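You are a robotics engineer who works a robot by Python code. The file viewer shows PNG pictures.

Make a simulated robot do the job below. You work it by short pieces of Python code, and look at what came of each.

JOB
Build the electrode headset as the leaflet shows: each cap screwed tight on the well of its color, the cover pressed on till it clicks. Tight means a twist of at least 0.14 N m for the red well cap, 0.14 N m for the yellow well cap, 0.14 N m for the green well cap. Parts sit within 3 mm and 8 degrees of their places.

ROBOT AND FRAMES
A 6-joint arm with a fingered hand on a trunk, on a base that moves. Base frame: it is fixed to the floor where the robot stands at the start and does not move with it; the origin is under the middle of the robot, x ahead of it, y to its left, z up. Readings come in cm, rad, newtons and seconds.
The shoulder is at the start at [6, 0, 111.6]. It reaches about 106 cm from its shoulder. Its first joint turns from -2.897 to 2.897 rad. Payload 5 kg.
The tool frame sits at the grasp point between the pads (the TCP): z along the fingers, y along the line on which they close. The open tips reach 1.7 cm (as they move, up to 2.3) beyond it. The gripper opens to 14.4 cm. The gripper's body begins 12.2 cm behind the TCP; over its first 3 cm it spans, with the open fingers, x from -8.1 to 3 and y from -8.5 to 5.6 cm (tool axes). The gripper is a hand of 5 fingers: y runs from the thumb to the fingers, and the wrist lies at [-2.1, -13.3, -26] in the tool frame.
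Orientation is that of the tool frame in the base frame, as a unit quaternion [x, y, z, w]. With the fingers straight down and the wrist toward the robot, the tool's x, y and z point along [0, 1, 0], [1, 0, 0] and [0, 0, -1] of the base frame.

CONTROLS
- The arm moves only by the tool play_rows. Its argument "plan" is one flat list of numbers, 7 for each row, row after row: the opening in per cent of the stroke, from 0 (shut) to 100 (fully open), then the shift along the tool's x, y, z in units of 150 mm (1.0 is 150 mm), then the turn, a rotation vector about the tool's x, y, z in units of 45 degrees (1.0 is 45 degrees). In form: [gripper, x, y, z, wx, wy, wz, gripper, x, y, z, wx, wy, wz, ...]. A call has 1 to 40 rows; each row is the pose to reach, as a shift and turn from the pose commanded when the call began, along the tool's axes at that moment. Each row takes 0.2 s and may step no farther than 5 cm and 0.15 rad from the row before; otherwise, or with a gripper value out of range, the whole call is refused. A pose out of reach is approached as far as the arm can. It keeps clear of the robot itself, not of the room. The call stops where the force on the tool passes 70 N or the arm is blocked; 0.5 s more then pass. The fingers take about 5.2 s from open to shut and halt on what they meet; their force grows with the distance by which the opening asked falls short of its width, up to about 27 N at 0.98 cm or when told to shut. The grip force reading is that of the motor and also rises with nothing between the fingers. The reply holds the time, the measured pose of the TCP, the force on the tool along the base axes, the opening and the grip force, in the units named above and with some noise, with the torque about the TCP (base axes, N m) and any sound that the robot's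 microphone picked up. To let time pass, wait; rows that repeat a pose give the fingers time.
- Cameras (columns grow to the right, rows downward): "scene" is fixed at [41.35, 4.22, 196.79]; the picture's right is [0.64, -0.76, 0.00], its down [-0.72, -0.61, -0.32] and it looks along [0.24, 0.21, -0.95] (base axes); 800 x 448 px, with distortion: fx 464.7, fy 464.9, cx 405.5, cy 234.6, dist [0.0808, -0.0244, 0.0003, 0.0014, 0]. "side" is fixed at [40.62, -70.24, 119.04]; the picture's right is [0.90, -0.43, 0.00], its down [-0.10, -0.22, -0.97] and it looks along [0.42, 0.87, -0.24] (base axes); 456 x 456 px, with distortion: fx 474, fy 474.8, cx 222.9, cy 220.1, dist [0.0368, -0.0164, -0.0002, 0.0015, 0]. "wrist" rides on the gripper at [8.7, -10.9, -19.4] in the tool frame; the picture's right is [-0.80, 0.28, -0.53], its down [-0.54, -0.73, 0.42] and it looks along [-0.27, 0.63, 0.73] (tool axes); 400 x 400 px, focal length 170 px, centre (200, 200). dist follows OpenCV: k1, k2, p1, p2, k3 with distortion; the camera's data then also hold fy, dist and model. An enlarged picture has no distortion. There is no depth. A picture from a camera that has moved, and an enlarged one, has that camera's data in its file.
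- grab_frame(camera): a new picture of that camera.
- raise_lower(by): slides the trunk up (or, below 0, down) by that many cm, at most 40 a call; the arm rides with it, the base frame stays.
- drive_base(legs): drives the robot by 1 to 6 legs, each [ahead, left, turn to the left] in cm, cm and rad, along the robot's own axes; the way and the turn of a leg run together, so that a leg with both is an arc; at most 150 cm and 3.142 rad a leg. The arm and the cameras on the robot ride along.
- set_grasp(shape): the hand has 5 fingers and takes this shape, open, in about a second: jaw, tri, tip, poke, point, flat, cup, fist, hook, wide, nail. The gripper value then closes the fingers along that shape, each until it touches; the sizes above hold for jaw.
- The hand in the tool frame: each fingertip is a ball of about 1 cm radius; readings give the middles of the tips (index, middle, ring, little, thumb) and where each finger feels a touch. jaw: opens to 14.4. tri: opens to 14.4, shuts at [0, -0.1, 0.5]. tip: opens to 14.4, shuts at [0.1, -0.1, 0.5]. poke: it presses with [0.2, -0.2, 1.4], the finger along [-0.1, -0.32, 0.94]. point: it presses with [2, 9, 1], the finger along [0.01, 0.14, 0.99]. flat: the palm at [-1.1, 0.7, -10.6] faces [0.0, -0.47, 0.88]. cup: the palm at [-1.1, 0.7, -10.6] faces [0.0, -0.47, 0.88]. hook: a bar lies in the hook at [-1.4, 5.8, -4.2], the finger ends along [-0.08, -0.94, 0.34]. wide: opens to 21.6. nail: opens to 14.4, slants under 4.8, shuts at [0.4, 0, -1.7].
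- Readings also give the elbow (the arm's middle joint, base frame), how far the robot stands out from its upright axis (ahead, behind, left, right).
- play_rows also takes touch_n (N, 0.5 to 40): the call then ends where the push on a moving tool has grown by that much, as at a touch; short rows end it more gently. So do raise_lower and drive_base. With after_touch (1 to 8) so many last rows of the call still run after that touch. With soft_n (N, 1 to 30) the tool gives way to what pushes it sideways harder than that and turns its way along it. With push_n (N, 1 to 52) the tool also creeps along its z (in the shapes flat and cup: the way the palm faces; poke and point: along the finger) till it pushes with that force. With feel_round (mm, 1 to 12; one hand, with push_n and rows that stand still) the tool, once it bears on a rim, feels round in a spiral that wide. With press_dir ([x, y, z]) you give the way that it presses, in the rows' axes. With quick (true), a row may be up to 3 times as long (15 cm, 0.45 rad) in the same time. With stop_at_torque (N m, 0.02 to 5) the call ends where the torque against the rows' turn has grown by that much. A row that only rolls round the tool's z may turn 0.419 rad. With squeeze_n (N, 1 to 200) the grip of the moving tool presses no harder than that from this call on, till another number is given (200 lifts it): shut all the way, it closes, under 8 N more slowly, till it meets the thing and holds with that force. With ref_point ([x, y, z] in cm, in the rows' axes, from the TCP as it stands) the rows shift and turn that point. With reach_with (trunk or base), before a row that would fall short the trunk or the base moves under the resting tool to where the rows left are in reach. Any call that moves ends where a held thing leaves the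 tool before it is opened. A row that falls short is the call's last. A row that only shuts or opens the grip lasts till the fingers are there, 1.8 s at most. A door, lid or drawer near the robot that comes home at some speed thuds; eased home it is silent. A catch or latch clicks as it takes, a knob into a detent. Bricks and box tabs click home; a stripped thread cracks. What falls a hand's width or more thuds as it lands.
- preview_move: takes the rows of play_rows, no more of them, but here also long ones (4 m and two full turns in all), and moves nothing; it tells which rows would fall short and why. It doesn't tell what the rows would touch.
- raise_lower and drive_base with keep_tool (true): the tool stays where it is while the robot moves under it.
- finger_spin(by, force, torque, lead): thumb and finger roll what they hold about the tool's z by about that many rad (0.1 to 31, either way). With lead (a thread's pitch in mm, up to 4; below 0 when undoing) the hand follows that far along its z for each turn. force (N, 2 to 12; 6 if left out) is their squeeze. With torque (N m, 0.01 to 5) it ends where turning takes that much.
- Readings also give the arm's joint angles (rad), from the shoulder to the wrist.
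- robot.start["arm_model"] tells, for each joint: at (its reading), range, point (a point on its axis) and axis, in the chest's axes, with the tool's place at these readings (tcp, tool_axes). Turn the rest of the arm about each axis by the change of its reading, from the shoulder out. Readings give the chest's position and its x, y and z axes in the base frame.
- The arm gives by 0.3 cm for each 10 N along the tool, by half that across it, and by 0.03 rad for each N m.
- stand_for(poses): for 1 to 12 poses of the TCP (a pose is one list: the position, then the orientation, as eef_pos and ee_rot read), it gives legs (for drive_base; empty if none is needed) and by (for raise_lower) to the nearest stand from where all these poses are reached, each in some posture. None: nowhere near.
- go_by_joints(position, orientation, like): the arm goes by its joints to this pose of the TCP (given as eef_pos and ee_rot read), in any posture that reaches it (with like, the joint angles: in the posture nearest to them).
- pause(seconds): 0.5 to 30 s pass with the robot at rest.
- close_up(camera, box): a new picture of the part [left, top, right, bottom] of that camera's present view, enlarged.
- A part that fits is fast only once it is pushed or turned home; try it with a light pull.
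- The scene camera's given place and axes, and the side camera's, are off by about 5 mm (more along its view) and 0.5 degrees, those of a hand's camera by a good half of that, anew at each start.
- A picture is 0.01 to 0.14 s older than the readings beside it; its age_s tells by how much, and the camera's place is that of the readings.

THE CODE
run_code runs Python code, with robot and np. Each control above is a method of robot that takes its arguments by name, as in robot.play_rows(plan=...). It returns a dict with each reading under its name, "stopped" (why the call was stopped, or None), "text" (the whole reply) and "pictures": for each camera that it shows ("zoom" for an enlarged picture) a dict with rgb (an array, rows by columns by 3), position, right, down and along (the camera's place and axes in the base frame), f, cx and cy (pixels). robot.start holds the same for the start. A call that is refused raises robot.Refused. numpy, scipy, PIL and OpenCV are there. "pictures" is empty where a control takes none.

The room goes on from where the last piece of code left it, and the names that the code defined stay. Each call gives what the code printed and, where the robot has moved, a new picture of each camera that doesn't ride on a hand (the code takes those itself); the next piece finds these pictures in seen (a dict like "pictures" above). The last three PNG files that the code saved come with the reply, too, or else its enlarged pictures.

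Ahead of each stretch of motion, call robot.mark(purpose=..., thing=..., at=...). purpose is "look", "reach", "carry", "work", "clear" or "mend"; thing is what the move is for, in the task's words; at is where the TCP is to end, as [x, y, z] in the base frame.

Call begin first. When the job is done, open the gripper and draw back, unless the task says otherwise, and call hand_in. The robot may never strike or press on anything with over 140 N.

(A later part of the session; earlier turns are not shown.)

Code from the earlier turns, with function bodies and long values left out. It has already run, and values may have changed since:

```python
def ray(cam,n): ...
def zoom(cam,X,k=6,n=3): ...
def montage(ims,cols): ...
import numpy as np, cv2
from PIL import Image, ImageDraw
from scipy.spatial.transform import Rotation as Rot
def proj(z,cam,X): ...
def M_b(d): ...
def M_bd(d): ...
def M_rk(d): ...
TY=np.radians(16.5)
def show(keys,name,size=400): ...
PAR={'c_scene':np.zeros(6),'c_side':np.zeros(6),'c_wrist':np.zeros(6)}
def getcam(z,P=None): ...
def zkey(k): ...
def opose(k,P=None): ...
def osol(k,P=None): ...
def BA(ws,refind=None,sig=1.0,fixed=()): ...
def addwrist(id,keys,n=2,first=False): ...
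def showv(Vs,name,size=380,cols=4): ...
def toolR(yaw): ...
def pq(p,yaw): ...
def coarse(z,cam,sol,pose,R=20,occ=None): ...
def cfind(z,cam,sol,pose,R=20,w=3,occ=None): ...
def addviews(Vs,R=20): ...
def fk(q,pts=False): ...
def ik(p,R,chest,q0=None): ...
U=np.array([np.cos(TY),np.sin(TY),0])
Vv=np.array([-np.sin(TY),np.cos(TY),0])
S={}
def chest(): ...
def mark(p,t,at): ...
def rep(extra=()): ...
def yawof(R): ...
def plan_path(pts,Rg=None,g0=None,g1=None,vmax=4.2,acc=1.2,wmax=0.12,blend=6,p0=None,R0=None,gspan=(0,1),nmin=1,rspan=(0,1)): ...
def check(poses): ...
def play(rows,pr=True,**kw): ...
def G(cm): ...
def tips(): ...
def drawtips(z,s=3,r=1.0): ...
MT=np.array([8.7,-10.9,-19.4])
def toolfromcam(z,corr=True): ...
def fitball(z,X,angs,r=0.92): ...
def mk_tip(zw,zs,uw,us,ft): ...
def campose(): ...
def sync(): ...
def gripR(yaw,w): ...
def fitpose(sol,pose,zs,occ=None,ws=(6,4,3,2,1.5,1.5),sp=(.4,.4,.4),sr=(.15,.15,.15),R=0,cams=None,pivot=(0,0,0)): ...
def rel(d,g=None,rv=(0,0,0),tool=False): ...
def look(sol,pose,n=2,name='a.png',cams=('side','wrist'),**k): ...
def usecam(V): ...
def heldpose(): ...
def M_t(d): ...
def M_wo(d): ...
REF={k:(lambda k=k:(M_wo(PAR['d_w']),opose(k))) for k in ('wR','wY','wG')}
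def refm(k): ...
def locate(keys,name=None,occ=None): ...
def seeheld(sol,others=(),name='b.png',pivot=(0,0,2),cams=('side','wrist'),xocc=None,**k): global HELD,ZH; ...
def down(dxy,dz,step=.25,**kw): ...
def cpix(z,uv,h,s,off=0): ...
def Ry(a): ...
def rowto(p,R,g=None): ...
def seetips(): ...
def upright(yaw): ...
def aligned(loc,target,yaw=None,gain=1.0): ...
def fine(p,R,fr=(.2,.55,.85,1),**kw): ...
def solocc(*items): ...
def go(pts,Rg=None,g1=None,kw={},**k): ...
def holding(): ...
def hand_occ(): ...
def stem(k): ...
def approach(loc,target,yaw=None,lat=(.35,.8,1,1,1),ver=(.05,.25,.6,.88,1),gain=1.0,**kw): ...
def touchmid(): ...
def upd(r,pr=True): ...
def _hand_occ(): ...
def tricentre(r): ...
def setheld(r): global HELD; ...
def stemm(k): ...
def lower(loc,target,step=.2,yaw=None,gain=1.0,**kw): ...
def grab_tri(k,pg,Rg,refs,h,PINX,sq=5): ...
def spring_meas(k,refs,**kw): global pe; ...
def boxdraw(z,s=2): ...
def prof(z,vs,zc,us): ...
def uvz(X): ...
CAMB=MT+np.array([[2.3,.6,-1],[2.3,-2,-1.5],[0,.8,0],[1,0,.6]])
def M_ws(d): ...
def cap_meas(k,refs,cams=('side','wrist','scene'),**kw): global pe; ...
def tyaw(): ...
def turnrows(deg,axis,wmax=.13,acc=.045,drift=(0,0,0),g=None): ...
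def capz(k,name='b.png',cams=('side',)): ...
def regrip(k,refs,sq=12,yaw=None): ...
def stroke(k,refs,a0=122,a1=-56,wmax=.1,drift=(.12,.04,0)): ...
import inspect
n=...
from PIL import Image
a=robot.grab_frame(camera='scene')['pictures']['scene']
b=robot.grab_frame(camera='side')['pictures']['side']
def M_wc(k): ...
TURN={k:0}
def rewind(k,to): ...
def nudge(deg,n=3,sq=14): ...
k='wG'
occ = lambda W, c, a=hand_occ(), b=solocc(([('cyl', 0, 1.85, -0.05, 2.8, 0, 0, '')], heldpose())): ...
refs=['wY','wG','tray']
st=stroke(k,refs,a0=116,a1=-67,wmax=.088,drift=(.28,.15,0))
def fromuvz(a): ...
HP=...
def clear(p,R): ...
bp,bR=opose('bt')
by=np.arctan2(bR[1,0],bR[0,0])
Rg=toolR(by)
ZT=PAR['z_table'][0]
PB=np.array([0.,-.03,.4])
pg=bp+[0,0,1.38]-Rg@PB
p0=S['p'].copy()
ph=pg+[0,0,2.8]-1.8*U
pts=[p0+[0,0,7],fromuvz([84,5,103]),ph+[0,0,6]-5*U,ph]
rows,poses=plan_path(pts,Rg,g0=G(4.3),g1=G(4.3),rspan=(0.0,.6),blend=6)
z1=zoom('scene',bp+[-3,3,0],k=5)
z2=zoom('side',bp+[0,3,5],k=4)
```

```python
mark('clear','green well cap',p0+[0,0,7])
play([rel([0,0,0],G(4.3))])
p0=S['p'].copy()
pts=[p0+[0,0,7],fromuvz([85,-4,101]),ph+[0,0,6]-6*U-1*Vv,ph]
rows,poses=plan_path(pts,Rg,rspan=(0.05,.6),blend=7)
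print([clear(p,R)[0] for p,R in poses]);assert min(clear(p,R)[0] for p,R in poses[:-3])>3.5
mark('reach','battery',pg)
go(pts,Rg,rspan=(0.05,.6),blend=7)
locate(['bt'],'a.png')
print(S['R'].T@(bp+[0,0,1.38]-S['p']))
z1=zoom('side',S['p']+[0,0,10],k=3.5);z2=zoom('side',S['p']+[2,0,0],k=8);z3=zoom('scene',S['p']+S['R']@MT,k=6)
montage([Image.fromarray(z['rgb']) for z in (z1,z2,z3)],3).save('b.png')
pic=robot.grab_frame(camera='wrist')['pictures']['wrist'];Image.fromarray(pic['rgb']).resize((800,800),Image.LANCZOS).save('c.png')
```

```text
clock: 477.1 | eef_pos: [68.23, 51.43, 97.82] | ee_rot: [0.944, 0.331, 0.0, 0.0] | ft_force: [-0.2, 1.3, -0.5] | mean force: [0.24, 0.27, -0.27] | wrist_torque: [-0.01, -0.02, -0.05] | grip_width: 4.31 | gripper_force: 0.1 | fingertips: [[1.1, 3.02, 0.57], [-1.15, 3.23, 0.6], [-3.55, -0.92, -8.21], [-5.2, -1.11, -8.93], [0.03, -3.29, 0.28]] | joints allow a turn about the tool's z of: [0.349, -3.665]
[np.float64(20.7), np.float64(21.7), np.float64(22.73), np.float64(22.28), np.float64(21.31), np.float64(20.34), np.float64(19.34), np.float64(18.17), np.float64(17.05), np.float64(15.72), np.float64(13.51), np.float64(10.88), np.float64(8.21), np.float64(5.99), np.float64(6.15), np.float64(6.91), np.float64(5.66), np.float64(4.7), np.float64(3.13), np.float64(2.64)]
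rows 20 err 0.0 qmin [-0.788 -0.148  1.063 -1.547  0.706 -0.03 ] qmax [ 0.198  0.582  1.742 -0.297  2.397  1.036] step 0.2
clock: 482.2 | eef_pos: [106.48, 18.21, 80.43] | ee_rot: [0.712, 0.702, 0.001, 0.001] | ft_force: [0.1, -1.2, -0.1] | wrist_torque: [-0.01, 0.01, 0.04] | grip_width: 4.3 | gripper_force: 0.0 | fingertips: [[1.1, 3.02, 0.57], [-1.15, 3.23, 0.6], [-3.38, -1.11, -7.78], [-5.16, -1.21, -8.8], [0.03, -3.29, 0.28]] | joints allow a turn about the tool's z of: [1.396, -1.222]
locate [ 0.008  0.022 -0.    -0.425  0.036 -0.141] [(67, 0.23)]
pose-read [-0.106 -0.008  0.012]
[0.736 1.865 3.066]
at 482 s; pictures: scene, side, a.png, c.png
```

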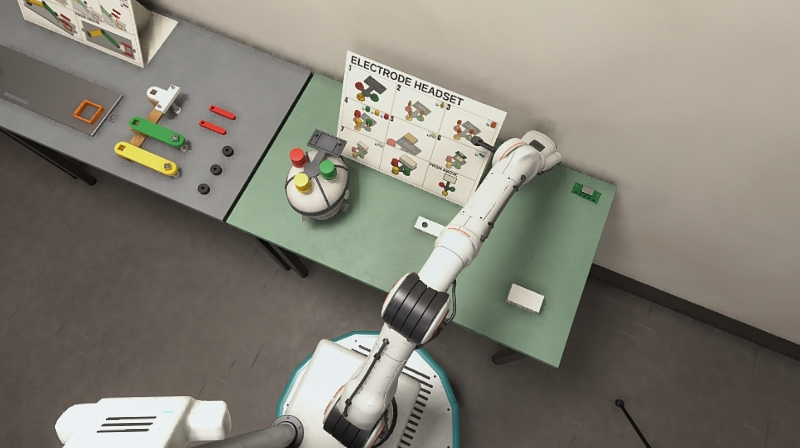

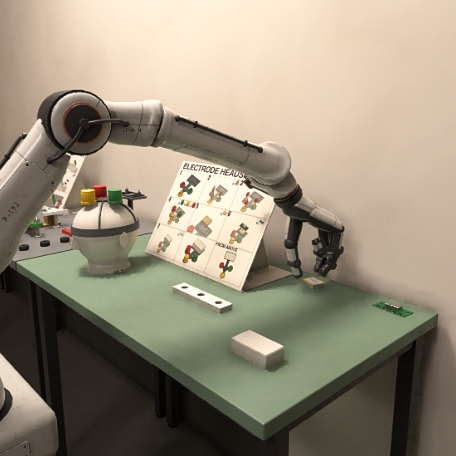

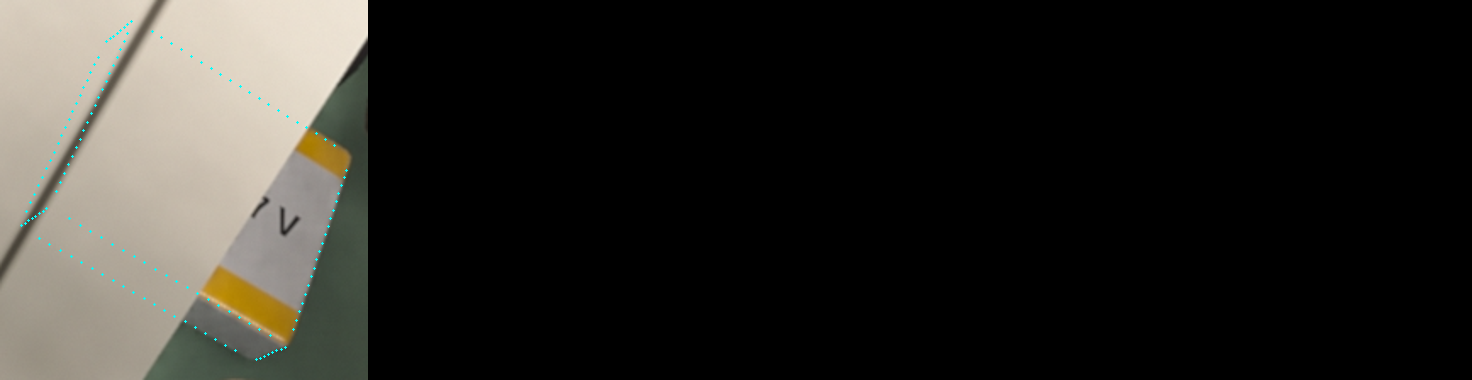

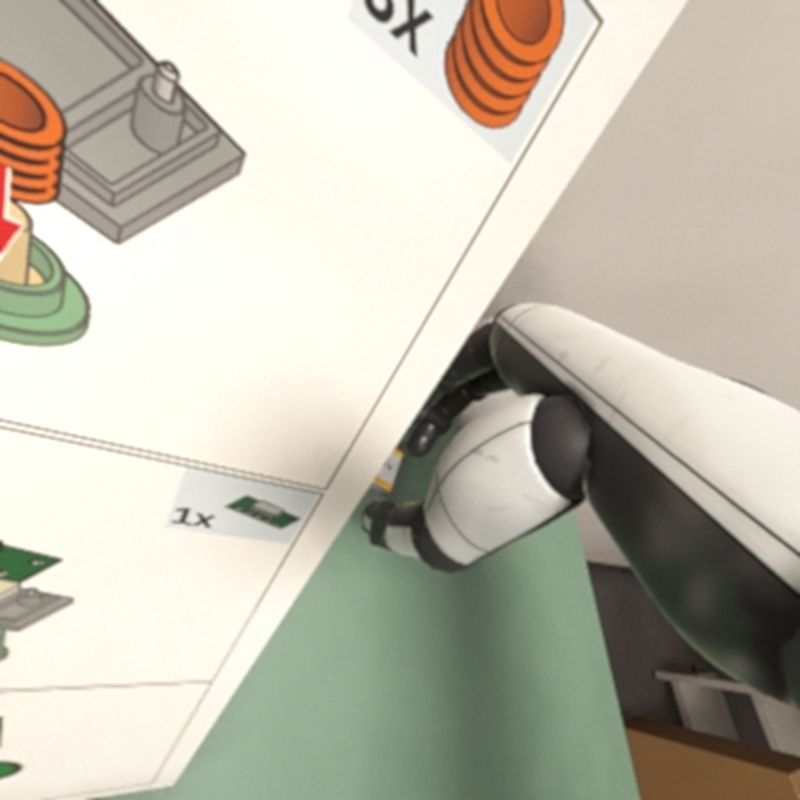

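```python
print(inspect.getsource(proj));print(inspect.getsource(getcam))
def ray(pic,u,v):
    d=np.array(pic['along'])+np.array(pic['right'])*(u-pic['cx'])/pic['f']+np.array(pic['down'])*(v-pic['cy'])/pic['f'];return np.array(pic['position']),d/np.linalg.norm(d)
a=fromuvz([92.1,0,76]);b=fromuvz([107.3,0,102.7]);n=np.cross(b-a,Vv);n/=np.linalg.norm(n)
Ps=[]
for u,v in ((300,10),(162.5,245),(105,341)):
    o,dd=ray(pic,u,v);P=o+dd*((a-o)@n)/(dd@n);Ps.append(P);print(uvz(P))
print('cam',uvz(o),(o-a)@n)
z1=zoom('side',S['p']+[2,0,4],k=6);z2=zoom('side',Ps[1]+[0,0,-3],k=6);z3=zoom('scene',Ps[0]*.5+Ps[1]*.5,k=6)
from PIL import ImageDraw
def dots(z,P,col=(0,255,255),r=2,sc=1):
    im=Image.fromarray(z['rgb']);im=im.resize((int(im.width*sc),int(im.height*sc)),Image.LANCZOS);D=ImageDraw.Draw(im)
    for q in np.atleast_2d(proj(getcam(z),np.array(P))): q=(q+.5)*sc-.5;D.ellipse([q[0]-r,q[1]-r,q[0]+r,q[1]+r],fill=col)
    return im
```

```text
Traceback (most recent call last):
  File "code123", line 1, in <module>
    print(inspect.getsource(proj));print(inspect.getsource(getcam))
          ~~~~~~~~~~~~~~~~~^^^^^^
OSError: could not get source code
at 482 s; pictures: none, as the robot has not moved
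```

View b.png

```text
The path b.png is not an absolute path, it should start with `/`. Maybe you meant /b.png?
```

```python
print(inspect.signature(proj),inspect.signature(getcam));c_=getcam(z1);print(type(c_), c_.keys() if isinstance(c_,dict) else c_)
def ray(pic,u,v):
    d=np.array(pic['along'])+np.array(pic['right'])*(u-pic['cx'])/pic['f']+np.array(pic['down'])*(v-pic['cy'])/pic['f'];return np.array(pic['position']),d/np.linalg.norm(d)
a=fromuvz([92.1,0,76]);b=fromuvz([107.3,0,102.7]);n=np.cross(b-a,Vv);n/=np.linalg.norm(n)
Ps=[]
for u,v in ((300,10),(162.5,245),(105,341)):
    o,dd=ray(pic,u,v);P=o+dd*((a-o)@n)/(dd@n);Ps.append(P);print(uvz(P))
print('cam',uvz(o),(o-a)@n)
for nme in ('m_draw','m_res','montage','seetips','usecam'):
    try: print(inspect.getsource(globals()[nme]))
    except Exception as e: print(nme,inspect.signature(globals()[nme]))
```

```text
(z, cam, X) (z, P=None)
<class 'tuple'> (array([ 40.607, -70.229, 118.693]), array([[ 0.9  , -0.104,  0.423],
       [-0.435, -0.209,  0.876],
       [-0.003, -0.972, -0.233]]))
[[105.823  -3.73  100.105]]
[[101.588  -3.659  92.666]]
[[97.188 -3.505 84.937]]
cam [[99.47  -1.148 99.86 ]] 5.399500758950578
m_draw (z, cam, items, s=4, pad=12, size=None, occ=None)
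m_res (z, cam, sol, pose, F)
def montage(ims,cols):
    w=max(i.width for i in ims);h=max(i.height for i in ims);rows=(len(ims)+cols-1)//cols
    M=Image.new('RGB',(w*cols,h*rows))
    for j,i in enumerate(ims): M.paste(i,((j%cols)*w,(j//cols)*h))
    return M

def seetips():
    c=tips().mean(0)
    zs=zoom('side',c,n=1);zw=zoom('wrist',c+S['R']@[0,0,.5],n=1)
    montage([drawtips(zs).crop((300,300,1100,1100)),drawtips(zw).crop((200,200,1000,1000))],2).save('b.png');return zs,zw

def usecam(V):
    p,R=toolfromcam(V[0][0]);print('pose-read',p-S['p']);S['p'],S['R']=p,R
at 482 s; pictures: none, as the robot has not moved
```

```python
from PIL import ImageDraw
def dots(z,P,col=(0,255,255),r=2.5,sc=2):
    im=Image.fromarray(z['rgb']);im=im.resize((int(im.width*sc),int(im.height*sc)),Image.LANCZOS);D=ImageDraw.Draw(im)
    for q in np.atleast_2d(proj(z,getcam(z),np.array(P))): q=(q+.5)*sc-.5;D.ellipse([q[0]-r,q[1]-r,q[0]+r,q[1]+r],fill=col)
    return im
z1=zoom('side',S['p']+[2,0,4],k=6);z3=zoom('scene',Ps[0]*.5+Ps[1]*.5,k=6)
T=lambda q:S['p']+np.array(q,float)@S['R'].T
dots(z1,np.r_[T(HP[:6]),T(np.array(S['fingertips'])[[0,1,4]]),T([[0,-3.29,.28+1.38]])]).save('a.png')
dots(z3,np.r_[Ps,T(CAMB)],sc=1.5).save('b.png')
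```

```text
at 482 s; pictures: a.png, b.png
```

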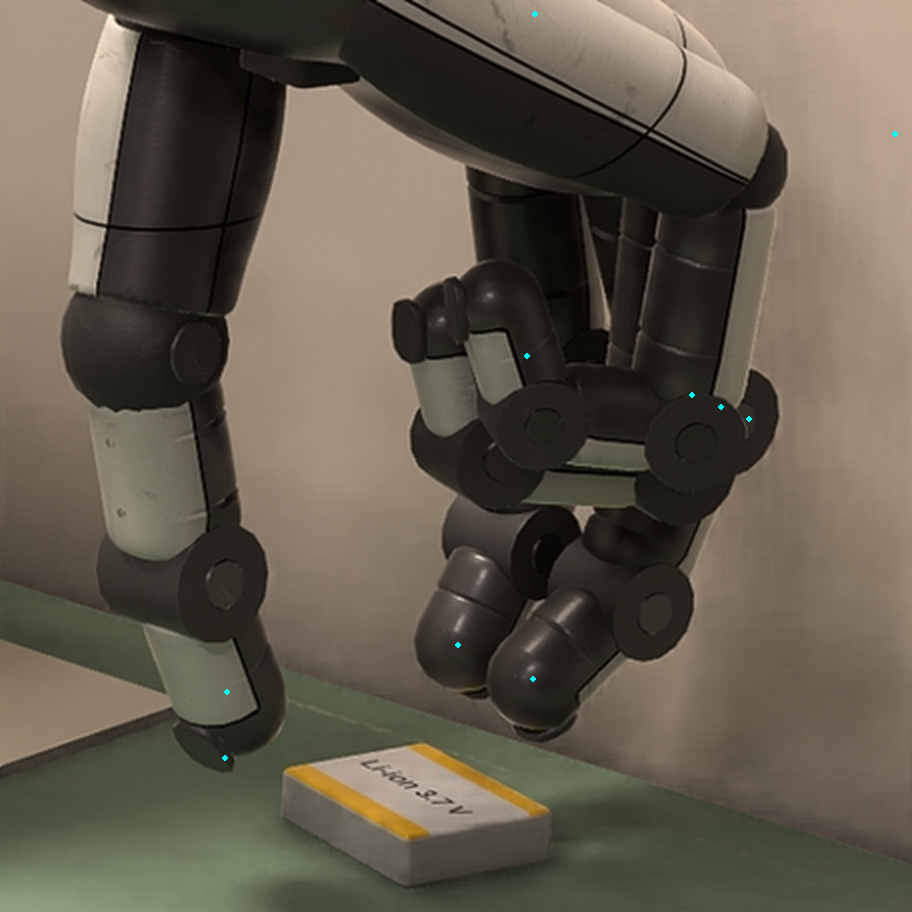

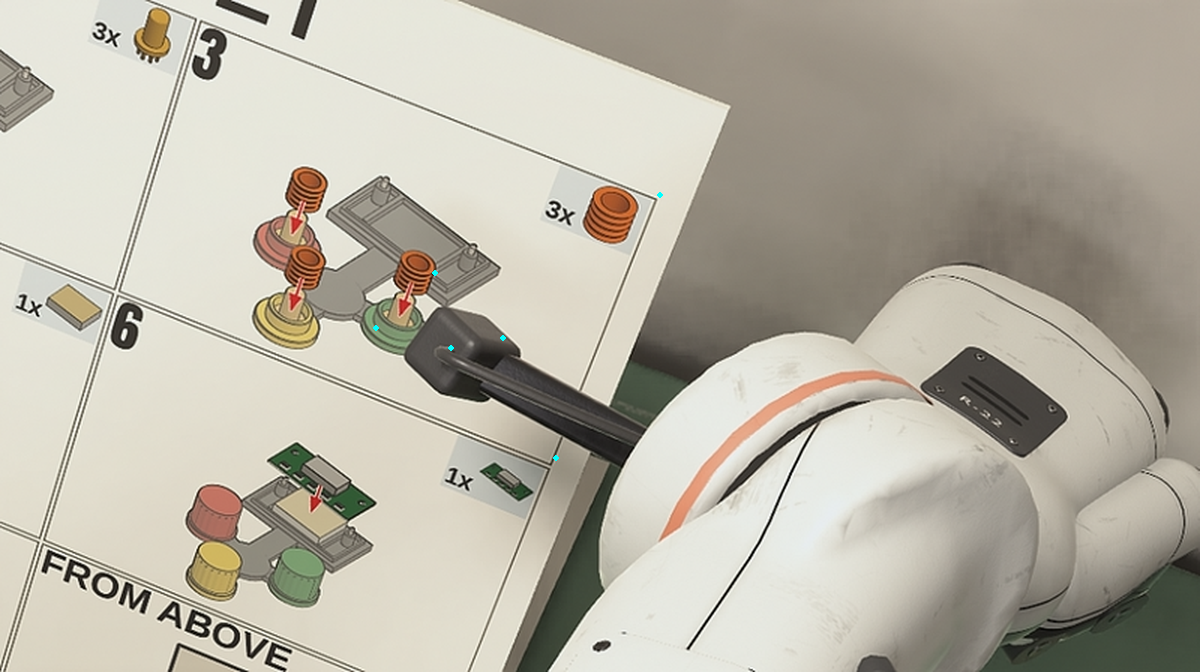

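```python
PB=np.array([0.,.2,.42]);pg=bp+[0,0,1.33]-Rg@PB
go([pg+[0,0,1.8],pg+[0,0,1.15]],Rg,kw=dict(touch_n=2.5),vmax=.45,acc=.25,blend=1.)
def leafocc(W,c):
    t=((a-c)@n)/((W-c)@n);Q=uvz(c+(W-c)*t[:,None]);return (t>0)&(t<1)&(Q[:,1]>-4.55)&(Q[:,1]<37)
LA,LN=a.copy(),n.copy()
def leafocc(W,c):
    t=((LA-c)@LN)/((W-c)@LN);Q=uvz(c+(W-c)*t[:,None]);return (t>0)&(t<1)&(Q[:,1]>-4.55)&(Q[:,1]<37)
sync()
print(S['R'].T@(bp+[0,0,1.33]-S['p']))
z1=zoom('side',S['p']+[1,0,0],k=10);zw=zoom('wrist',bp+[0,0,1])
BC=np.array([[x,y,z] for x in(-1.753,1.753) for y in(-2.178,2.178) for z in(0,1.07)])
P=np.r_[T(np.array(S['fingertips'])[[0,1,4]]),bp+BC@bR.T]
montage([dots(z1,P),dots(zw,P)],2).save('a.png')
```

```text
rows 8 err 0.0 qmin [ 0.169  0.575  1.266 -0.327  0.696  0.044] qmax [ 0.175  0.634  1.326 -0.324  0.709  0.049] step 0.01
clock: 484.2 | eef_pos: [108.19, 19.04, 78.82] | ee_rot: [0.713, 0.701, 0.003, 0.0] | ft_force: [-0.5, 0.4, -0.6] | wrist_torque: [0.01, 0.0, -0.01] | grip_width: 4.3 | gripper_force: 0.1 | fingertips: [[1.1, 3.02, 0.57], [-1.15, 3.23, 0.6], [-3.38, -1.11, -7.78], [-5.16, -1.21, -8.8], [0.03, -3.29, 0.28]] | joints allow a turn about the tool's z of: [1.222, -1.222]
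cam-read [-0.049  0.022 -0.171] [ 2.75  -0.012 -1.21 ]
[-0.16   0.087  1.388]
at 484 s; pictures: scene, side, a.png
```

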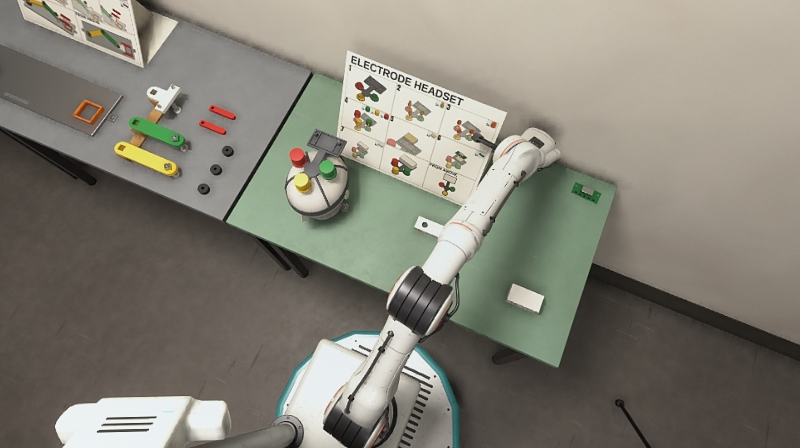

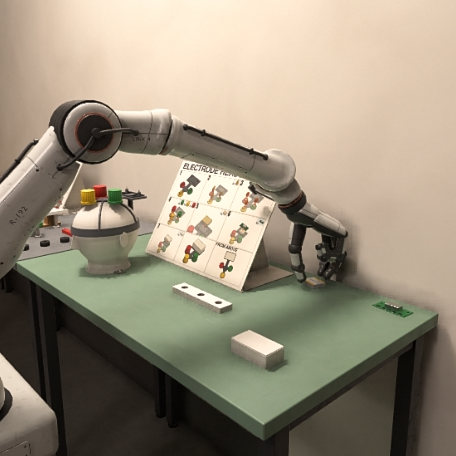

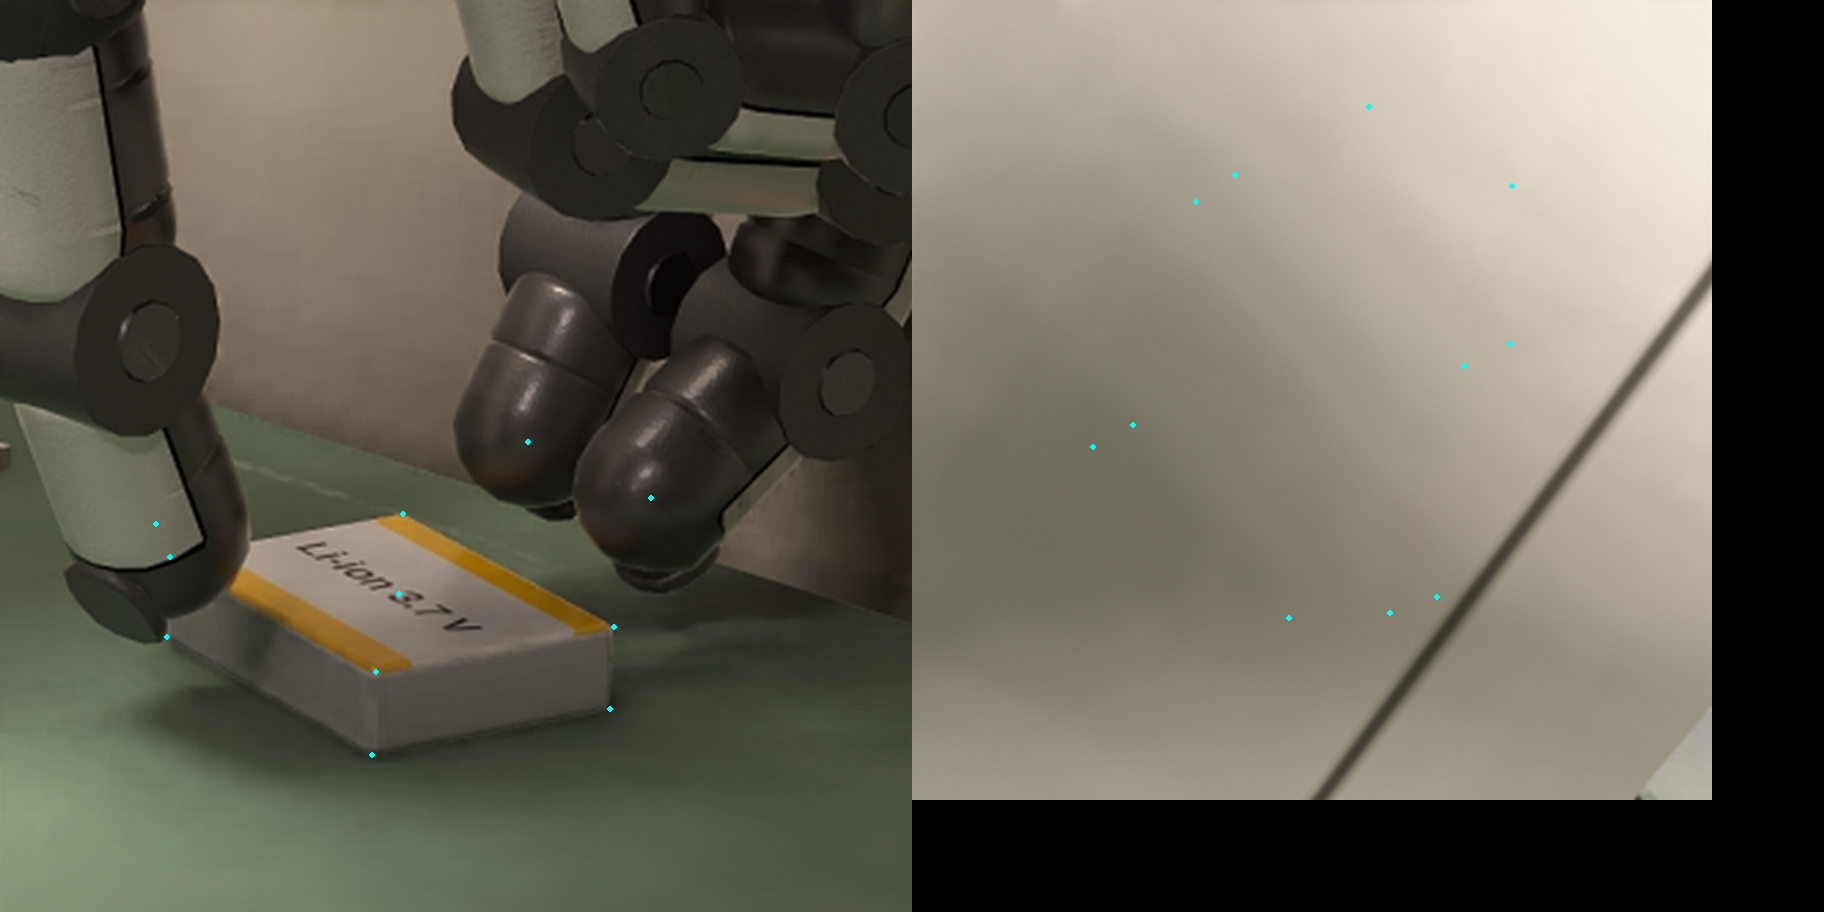

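```python
dxy=(S['R']@[-.1,0,0])[:2]
play([rel([*(dxy*min(1,(i+1)/2)),-z]) for i,z in enumerate((.2,.45,.68,.85,.98,1.1,1.2,1.3,1.4))],touch_n=2)
sync()
print(S['R'].T@(bp+[0,0,1.33]-S['p']),T(np.array(S['fingertips'])[[0,1,4]])[:,2]-ZT)
z1=zoom('side',S['p']+[1,0,0],k=10)
P=np.r_[T(np.array(S['fingertips'])[[0,1,4]]),bp+BC@bR.T]
dots(z1,P).save('a.png')
```

```text
clock: 486.4 | eef_pos: [108.02, 18.95, 77.71] | ee_rot: [0.712, 0.702, 0.004, -0.001] | ft_force: [-1.0, 0.5, 0.3] | wrist_torque: [0.03, 0.02, -0.03] | grip_width: 4.3 | gripper_force: 0.0 | fingertips: [[1.1, 3.02, 0.57], [-1.15, 3.23, 0.6], [-3.38, -1.11, -7.78], [-5.16, -1.21, -8.8], [0.03, -3.29, 0.28]] | touch: [-, -, -, -, [0.5, -3.67, 1.8]] | joints allow a turn about the tool's z of: [1.222, -1.222] | stopped in row 9: the force on the tool changed by as much as was asked; the commanded pose now lies on the row's line, as far along as the tool got
cam-read [0.063 0.053 0.013] [ 3.822 -1.21   3.561]
[-0.085  0.186  0.397] [1.169 1.125 1.443]
at 486 s; pictures: scene, side, a.png
```

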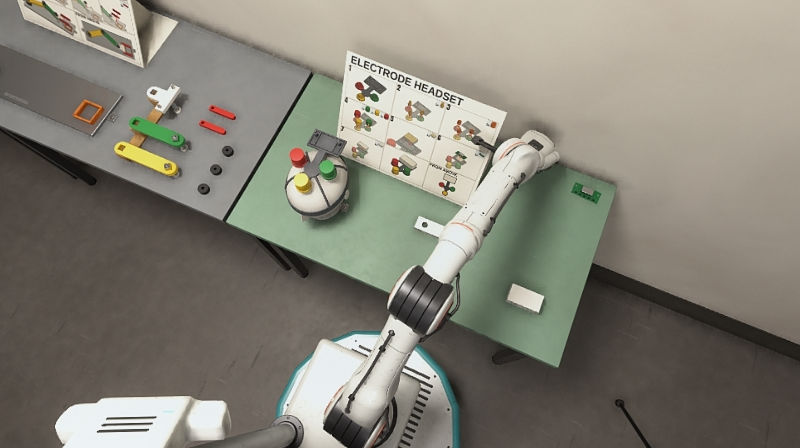

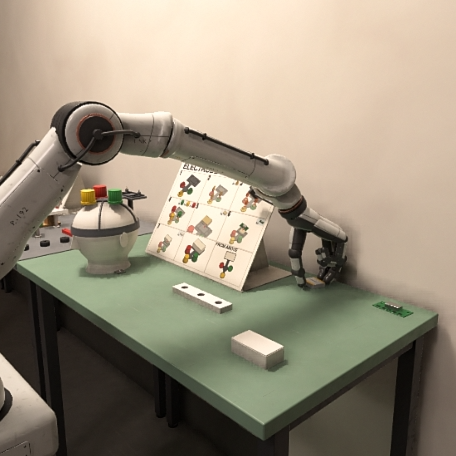

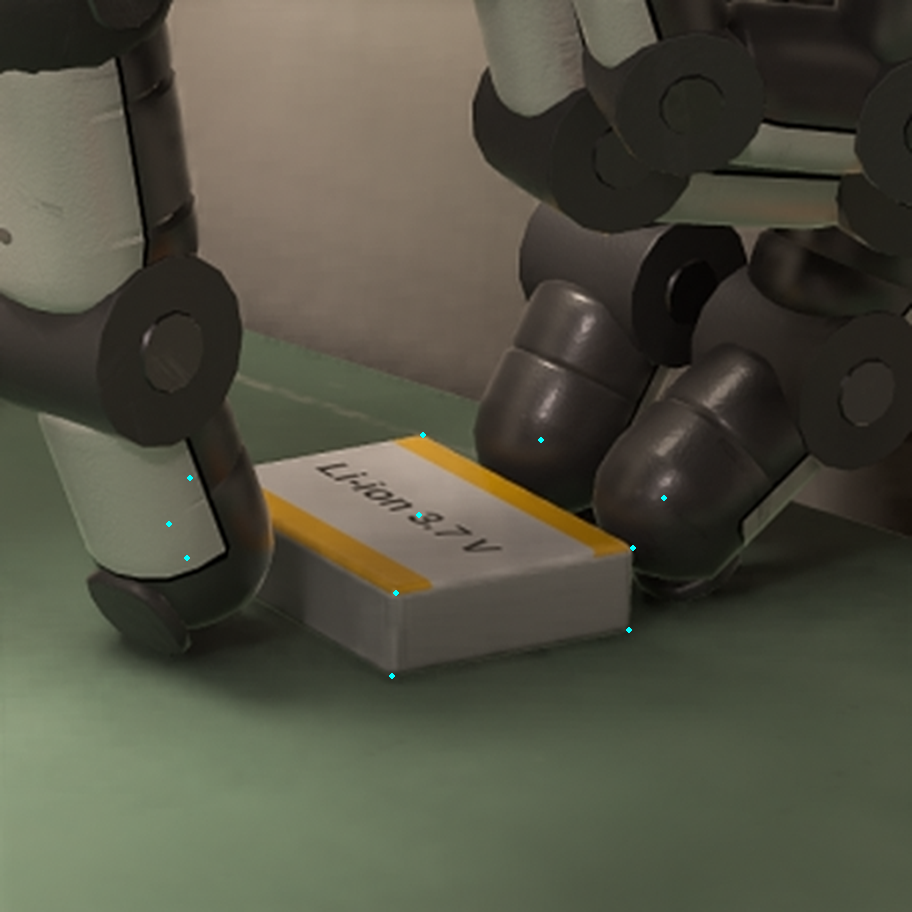

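```python
play([rel([0,0,0],0)],squeeze_n=5);sync()
z1=zoom('side',S['p']+[1,0,0],k=10)
P=np.r_[T(np.array(S['fingertips'])[[0,1,4]]),bp+BC@bR.T]
dots(z1,P).save('a.png')
```

```text
clock: 487.9 | eef_pos: [107.98, 18.97, 77.71] | ee_rot: [0.713, 0.701, 0.003, 0.0] | ft_force: [-0.5, 0.0, 0.0] | mean force: [0.04, 0.07, 0.58] | wrist_torque: [-0.02, -0.03, 0.0] | grip_width: 3.27 | gripper_force: 5.2 | fingertips: [[1.26, 2.59, 0.52], [-1.11, 2.56, 0.54], [-3.46, -0.89, -8.7], [-5.24, -0.83, -9.54], [-0.03, -2.82, 0.4]] | touch: [[1.3, 1.72, 0.65], [-1.17, 1.69, 0.62], -, -, [-0.01, -1.99, 0.62]] | joints allow a turn about the tool's z of: [1.222, -1.222]
cam-read [ 0.172  0.011 -0.034] [ 0.874  0.372 -0.548]
at 488 s; pictures: scene, side, a.png
```

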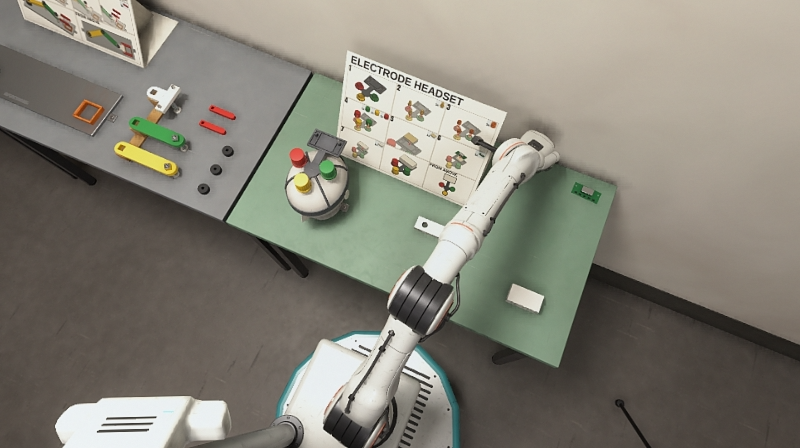

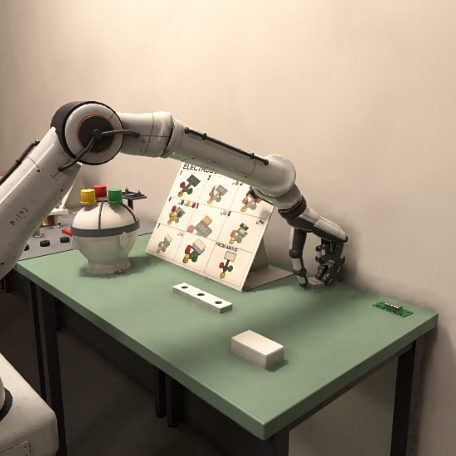

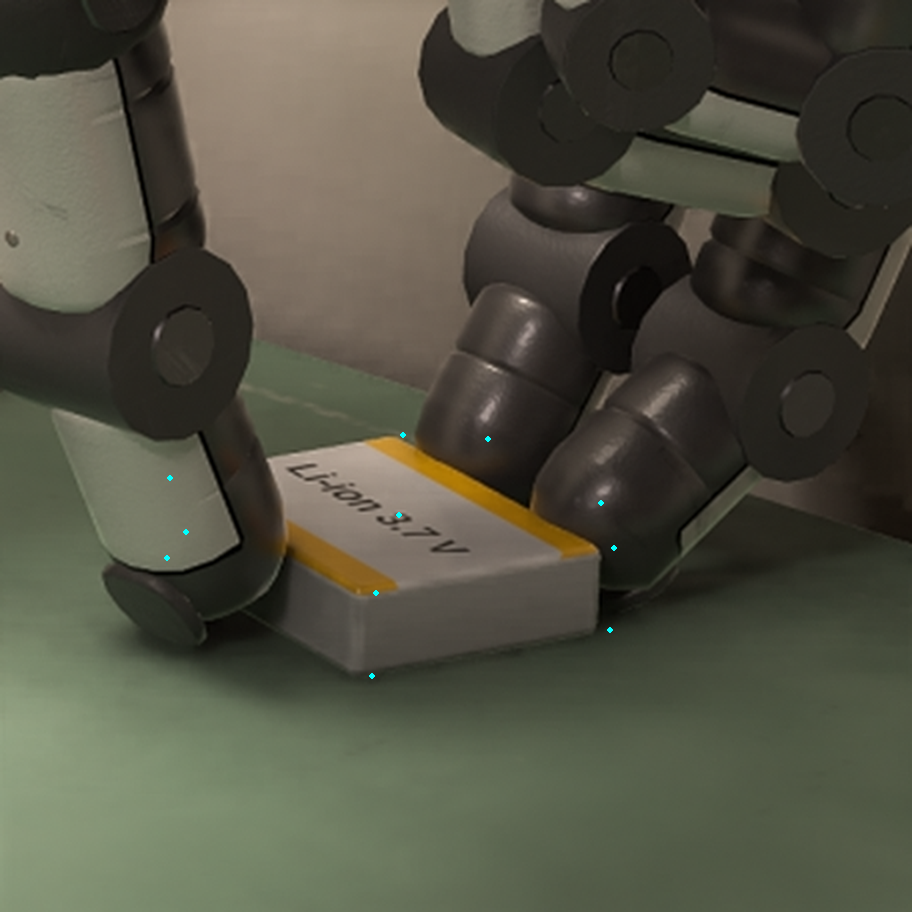

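```python
HELD=(np.array([-.06,-.14,1.70]),S['R'].T@bR)
tp,tR=opose('tray');ty=np.arctan2(tR[1,0],tR[0,0]);print(np.degrees(ty))
pi_,Ri=aligned((0,0,0),tp+[0,0,1.2],ty)
p0=S['p'].copy()
pts=[p0+[0,0,2.5]-.4*U,p0+[0,0,9]-9*U-1*Vv,fromuvz([87,-3,97]),pi_-14*Vv+[0,0,3.5],pi_+[0,0,3.5],pi_]
rows,poses=plan_path(pts,Ri,rspan=(0.25,.8),blend=6,acc=.8,vmax=3.8)
print([clear(p,R) for p,R in poses[:14]])
for p,R in poses[-8:]: print(uvz(p+R@HELD[0]))
assert min(clear(p,R)[0] for p,R in poses[3:])>3
mark('carry','battery',pi_-[0,0,1.5])
go(pts,Ri,rspan=(0.25,.8),blend=6,acc=.8,vmax=3.8)
pic=robot.grab_frame(camera='wrist')['pictures']['wrist'];Image.fromarray(pic['rgb']).resize((800,800),Image.LANCZOS).save('c.png')
BT=[('box',-1.85,1.85,-2.27,2.27,-.05,1.12,'')]
occ=(lambda W,c,a=hand_occ(),b=solocc((BT,heldpose())):a(W,c)|b(W,c))
locate(['wY','wR','wG','tray'],'a.png',occ=occ)
pe=seeheld(osol('bt'),[refm('tray')],R=8,pivot=(0,0,1),sr=(.03,.03,.03));print(tR.T@(pe[0]-tp),np.degrees(Rot.from_matrix(tR.T@pe[1]).as_rotvec()))
```

```text
16.325494457558303
[(np.float64(2.24), 15, np.float64(1.14)), (np.float64(2.37), 6, np.float64(1.46)), (np.float64(2.85), 6, np.float64(2.81)), (np.float64(4.99), 6, np.float64(4.95)), (np.float64(5.81), 8, np.float64(7.79)), (np.float64(6.75), 4, np.float64(10.61)), (np.float64(5.93), 3, np.float64(13.22)), (np.float64(4.95), 3, np.float64(15.57)), (np.float64(6.38), 3, np.float64(17.91)), (np.float64(7.96), 1, np.float64(20.17)), (np.float64(9.79), 1, np.float64(21.85)), (np.float64(11.12), 1, np.float64(22.68)), (np.float64(11.59), 1, np.float64(22.77)), (np.float64(11.93), 1, np.float64(22.74))]
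[[86.817 18.67  99.579]]
[[86.814 22.274 99.907]]
[[ 86.813  25.894 100.012]]
[[86.813 29.478 99.967]]
[[86.813 32.265 99.569]]
[[86.813 33.757 98.341]]
[[86.813 33.77  97.046]]
[[86.813 33.77  96.512]]
rows 24 err 0.0 qmin [-0.653 -0.112  1.286 -0.782  0.67  -0.049] qmax [ 0.197  0.636  1.79  -0.293  1.264  0.471] step 0.1
clock: 493.8 | eef_pos: [73.59, 56.97, 98.25] | ee_rot: [0.601, 0.799, 0.003, -0.002] | ft_force: [-0.3, -1.1, -0.9] | wrist_torque: [0.0, -0.02, 0.0] | grip_width: 3.22 | gripper_force: 5.0 | fingertips: [[1.26, 2.59, 0.52], [-1.11, 2.56, 0.54], [-3.57, -0.68, -9.1], [-5.15, -0.76, -9.92], [-0.03, -2.82, 0.4]] | touch: [[1.33, 1.75, 0.53], [-1.17, 1.65, 0.71], -, -, [0.04, -1.89, 0.58]] | joints allow a turn about the tool's z of: [1.222, -2.094]
locate [ 0.09   0.034 -0.027  0.724  1.118 -0.362] [(119, 0.5), (114, 0.53), (83, 0.54), (172, 0.38)]
pose-read [ 0.152 -0.063 -0.124]
fit n [93, 77] med 0.32 shift [0.055 0.198 0.061] sd [0.007 0.006 0.007] tilt deg [-0.456 -0.73 ] sd [0.202 0.268 0.185]
HELD pivot [ 0.12  -0.028  0.64 ]
[ 0.04  -0.016  1.175] [ 0.578 -0.639 -0.889]
at 494 s; pictures: scene, side, c.png, a.png, b.png
```

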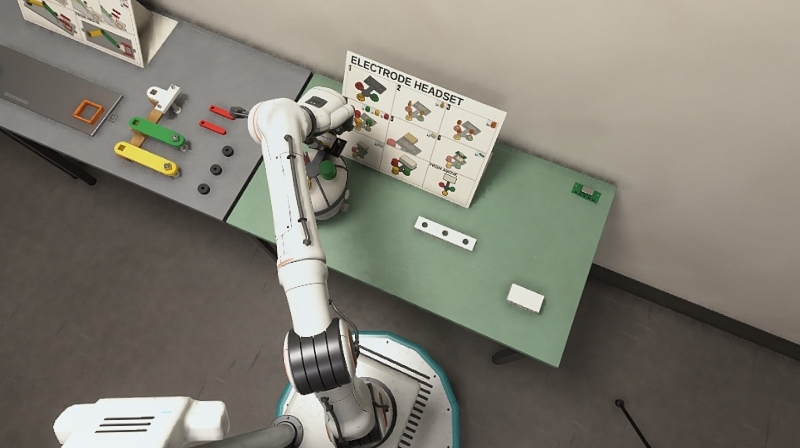

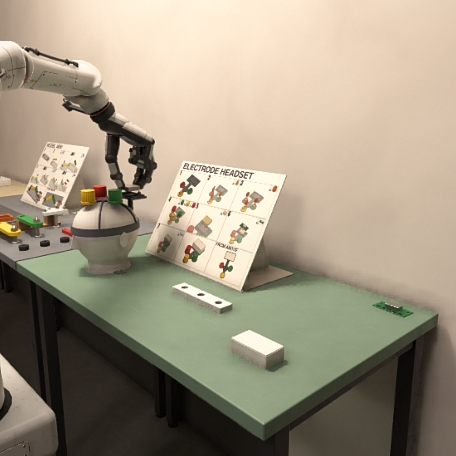

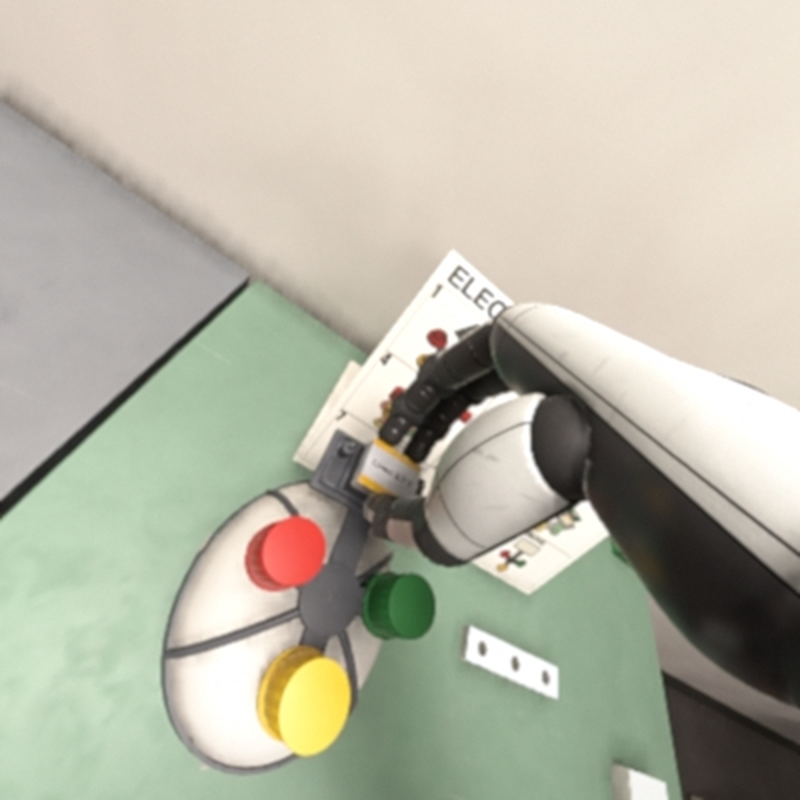

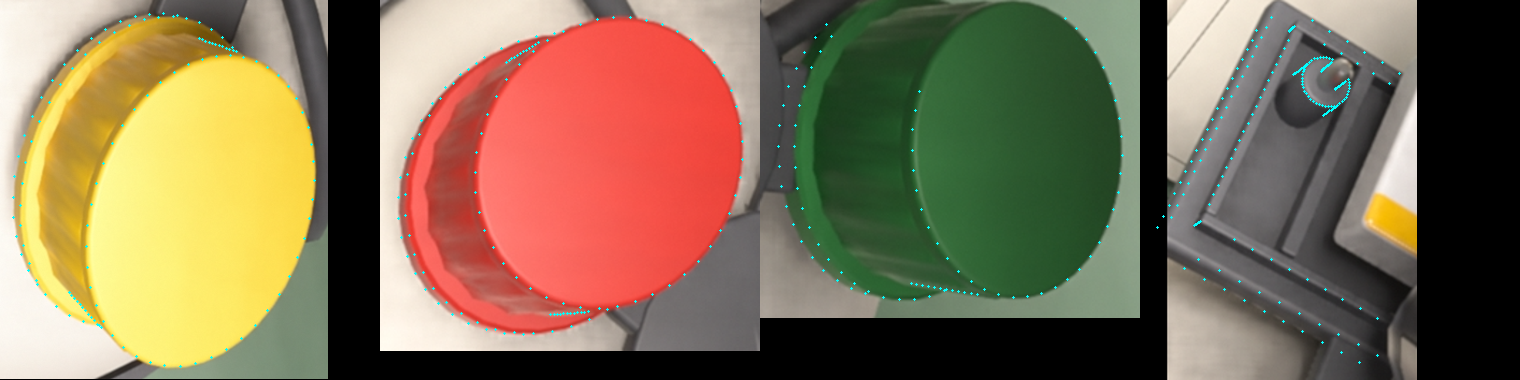

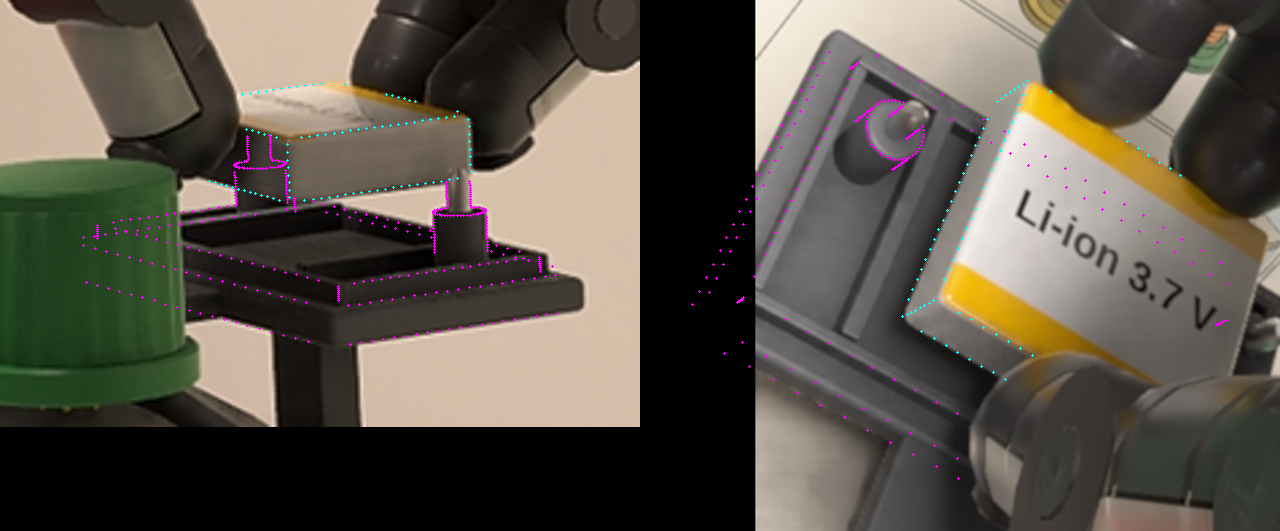

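```python
def box_meas(key,ob,pivot,name='b.png',cams=('side','wrist'),refs=('wY','wR','wG','tray'),others=None,**kw):
    global pe
    occ=(lambda W,c,a=hand_occ(),b=solocc((ob,heldpose())):a(W,c)|b(W,c))
    locate(list(refs),occ=occ)
    kk=dict(sr=(.02,.02,.02),ws=(3,2,1.5,1.5),xocc=solocc(refm('wG'),refm('wR')));kk.update(kw)
    pe=seeheld(osol(key),others or [refm('tray')],name=name,pivot=pivot,cams=cams,**kk)
    d=tR.T@(pe[0]-tp);r=np.degrees(Rot.from_matrix(tR.T@pe[1]).as_rotvec());print('OFF',d,r);return d,r
lower((0,0,0),tp+[0,0,.27],step=.2,yaw=ty,gain=.8,touch_n=2)
d,r=box_meas('bt',BT,(0,0,1))
```

```text
clock: 495.1 | eef_pos: [73.61, 56.9, 97.38] | ee_rot: [0.595, 0.804, -0.001, -0.002] | ft_force: [0.3, 0.7, -0.2] | wrist_torque: [-0.02, -0.03, 0.02] | grip_width: 3.22 | gripper_force: 4.7 | fingertips: [[1.26, 2.59, 0.52], [-1.11, 2.56, 0.54], [-3.57, -0.68, -9.1], [-5.15, -0.76, -9.92], [-0.03, -2.82, 0.4]] | touch: [[1.33, 1.71, 0.65], [-1.22, 1.83, 0.58], -, -, [0.0, -1.88, 0.64]] | joints allow a turn about the tool's z of: [1.222, -2.094]
locate [ 0.107 -0.055  0.053  1.568  1.684  0.257] [(120, 0.43), (117, 0.61), (81, 0.55), (167, 0.54)]
pose-read [ 0.11   0.056 -0.01 ]
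fit n [89, 77] med 0.31 shift [-0.003  0.014  0.055] sd [0.008 0.005 0.007] tilt deg [-0.056  0.442] sd [0.205 0.264 0.173]
HELD pivot [ 0.134 -0.027  0.585]
OFF [0.014 0.028 0.473] [-0.44   0.071  0.184]
at 495 s; pictures: scene, side, b.png
```

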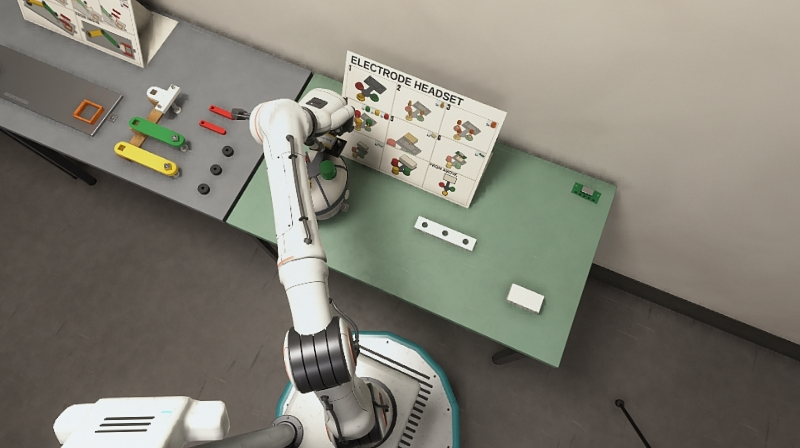

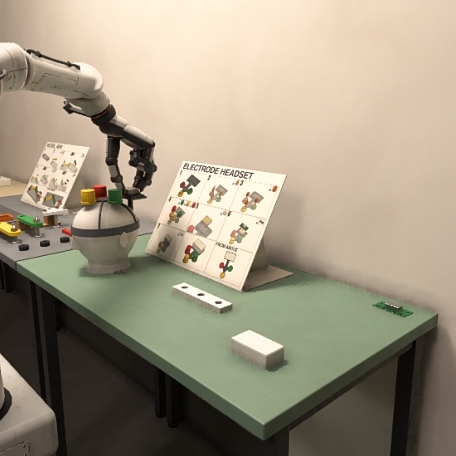

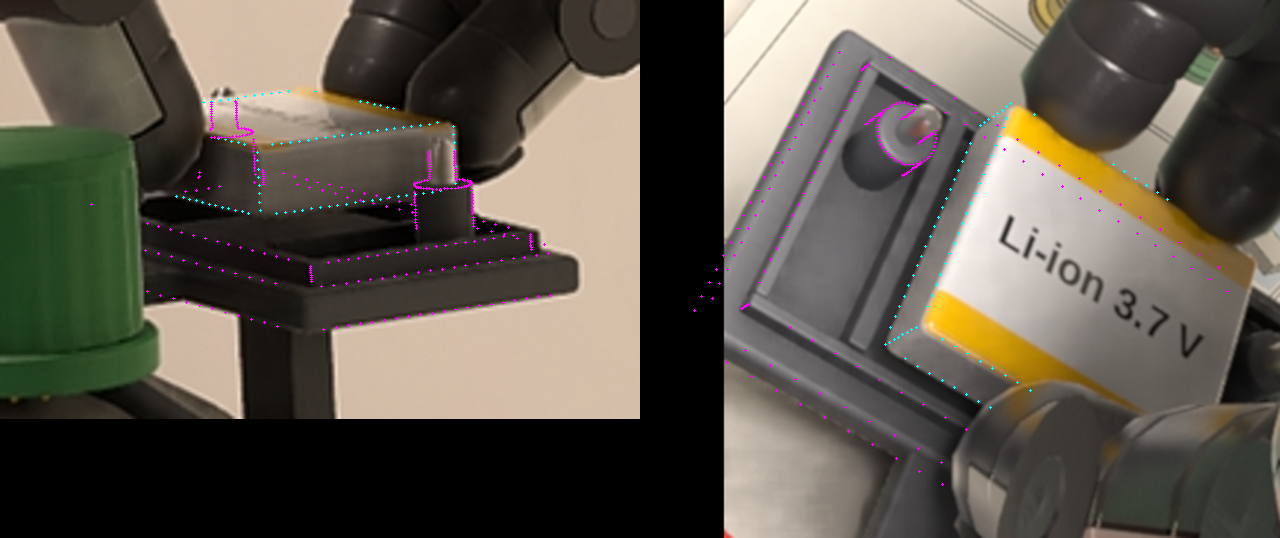

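```python
down((0,0),1.0,step=.125,touch_n=1.8)
d,r=box_meas('bt',BT,(0,0,1))
```

```text
clock: 497.1 | eef_pos: [73.71, 57.02, 96.78] | ee_rot: [0.595, 0.804, -0.001, -0.002] | ft_force: [1.1, 0.3, 0.2] | wrist_torque: [-0.02, -0.07, -0.02] | grip_width: 3.22 | gripper_force: 4.7 | fingertips: [[1.26, 2.59, 0.52], [-1.21, 2.49, 0.55], [-3.57, -0.68, -9.1], [-5.15, -0.76, -9.92], [-0.03, -2.82, 0.4]] | touch: [[1.29, 1.65, 0.55], [-1.19, 1.77, 0.75], -, -, [0.01, -1.91, 0.61]] | joints allow a turn about the tool's z of: [1.222, -2.094] | stopped in row 8: the force on the tool changed by as much as was asked; the commanded pose now lies on the row's line, as far along as the tool got
locate [0.048 0.045 0.105 1.112 2.581 0.157] [(119, 0.61), (114, 0.55), (86, 0.49), (169, 0.56)]
pose-read [ 0.01  -0.01  -0.116]
fit n [77, 78] med 0.34 shift [-0.015 -0.006 -0.033] sd [0.008 0.006 0.006] tilt deg [0.665 0.414] sd [0.17  0.281 0.209]
HELD pivot [ 0.133 -0.043  0.618]
OFF [ 0.002  0.083 -0.265] [-0.212  0.754 -0.255]
at 497 s; pictures: scene, side, b.png
```

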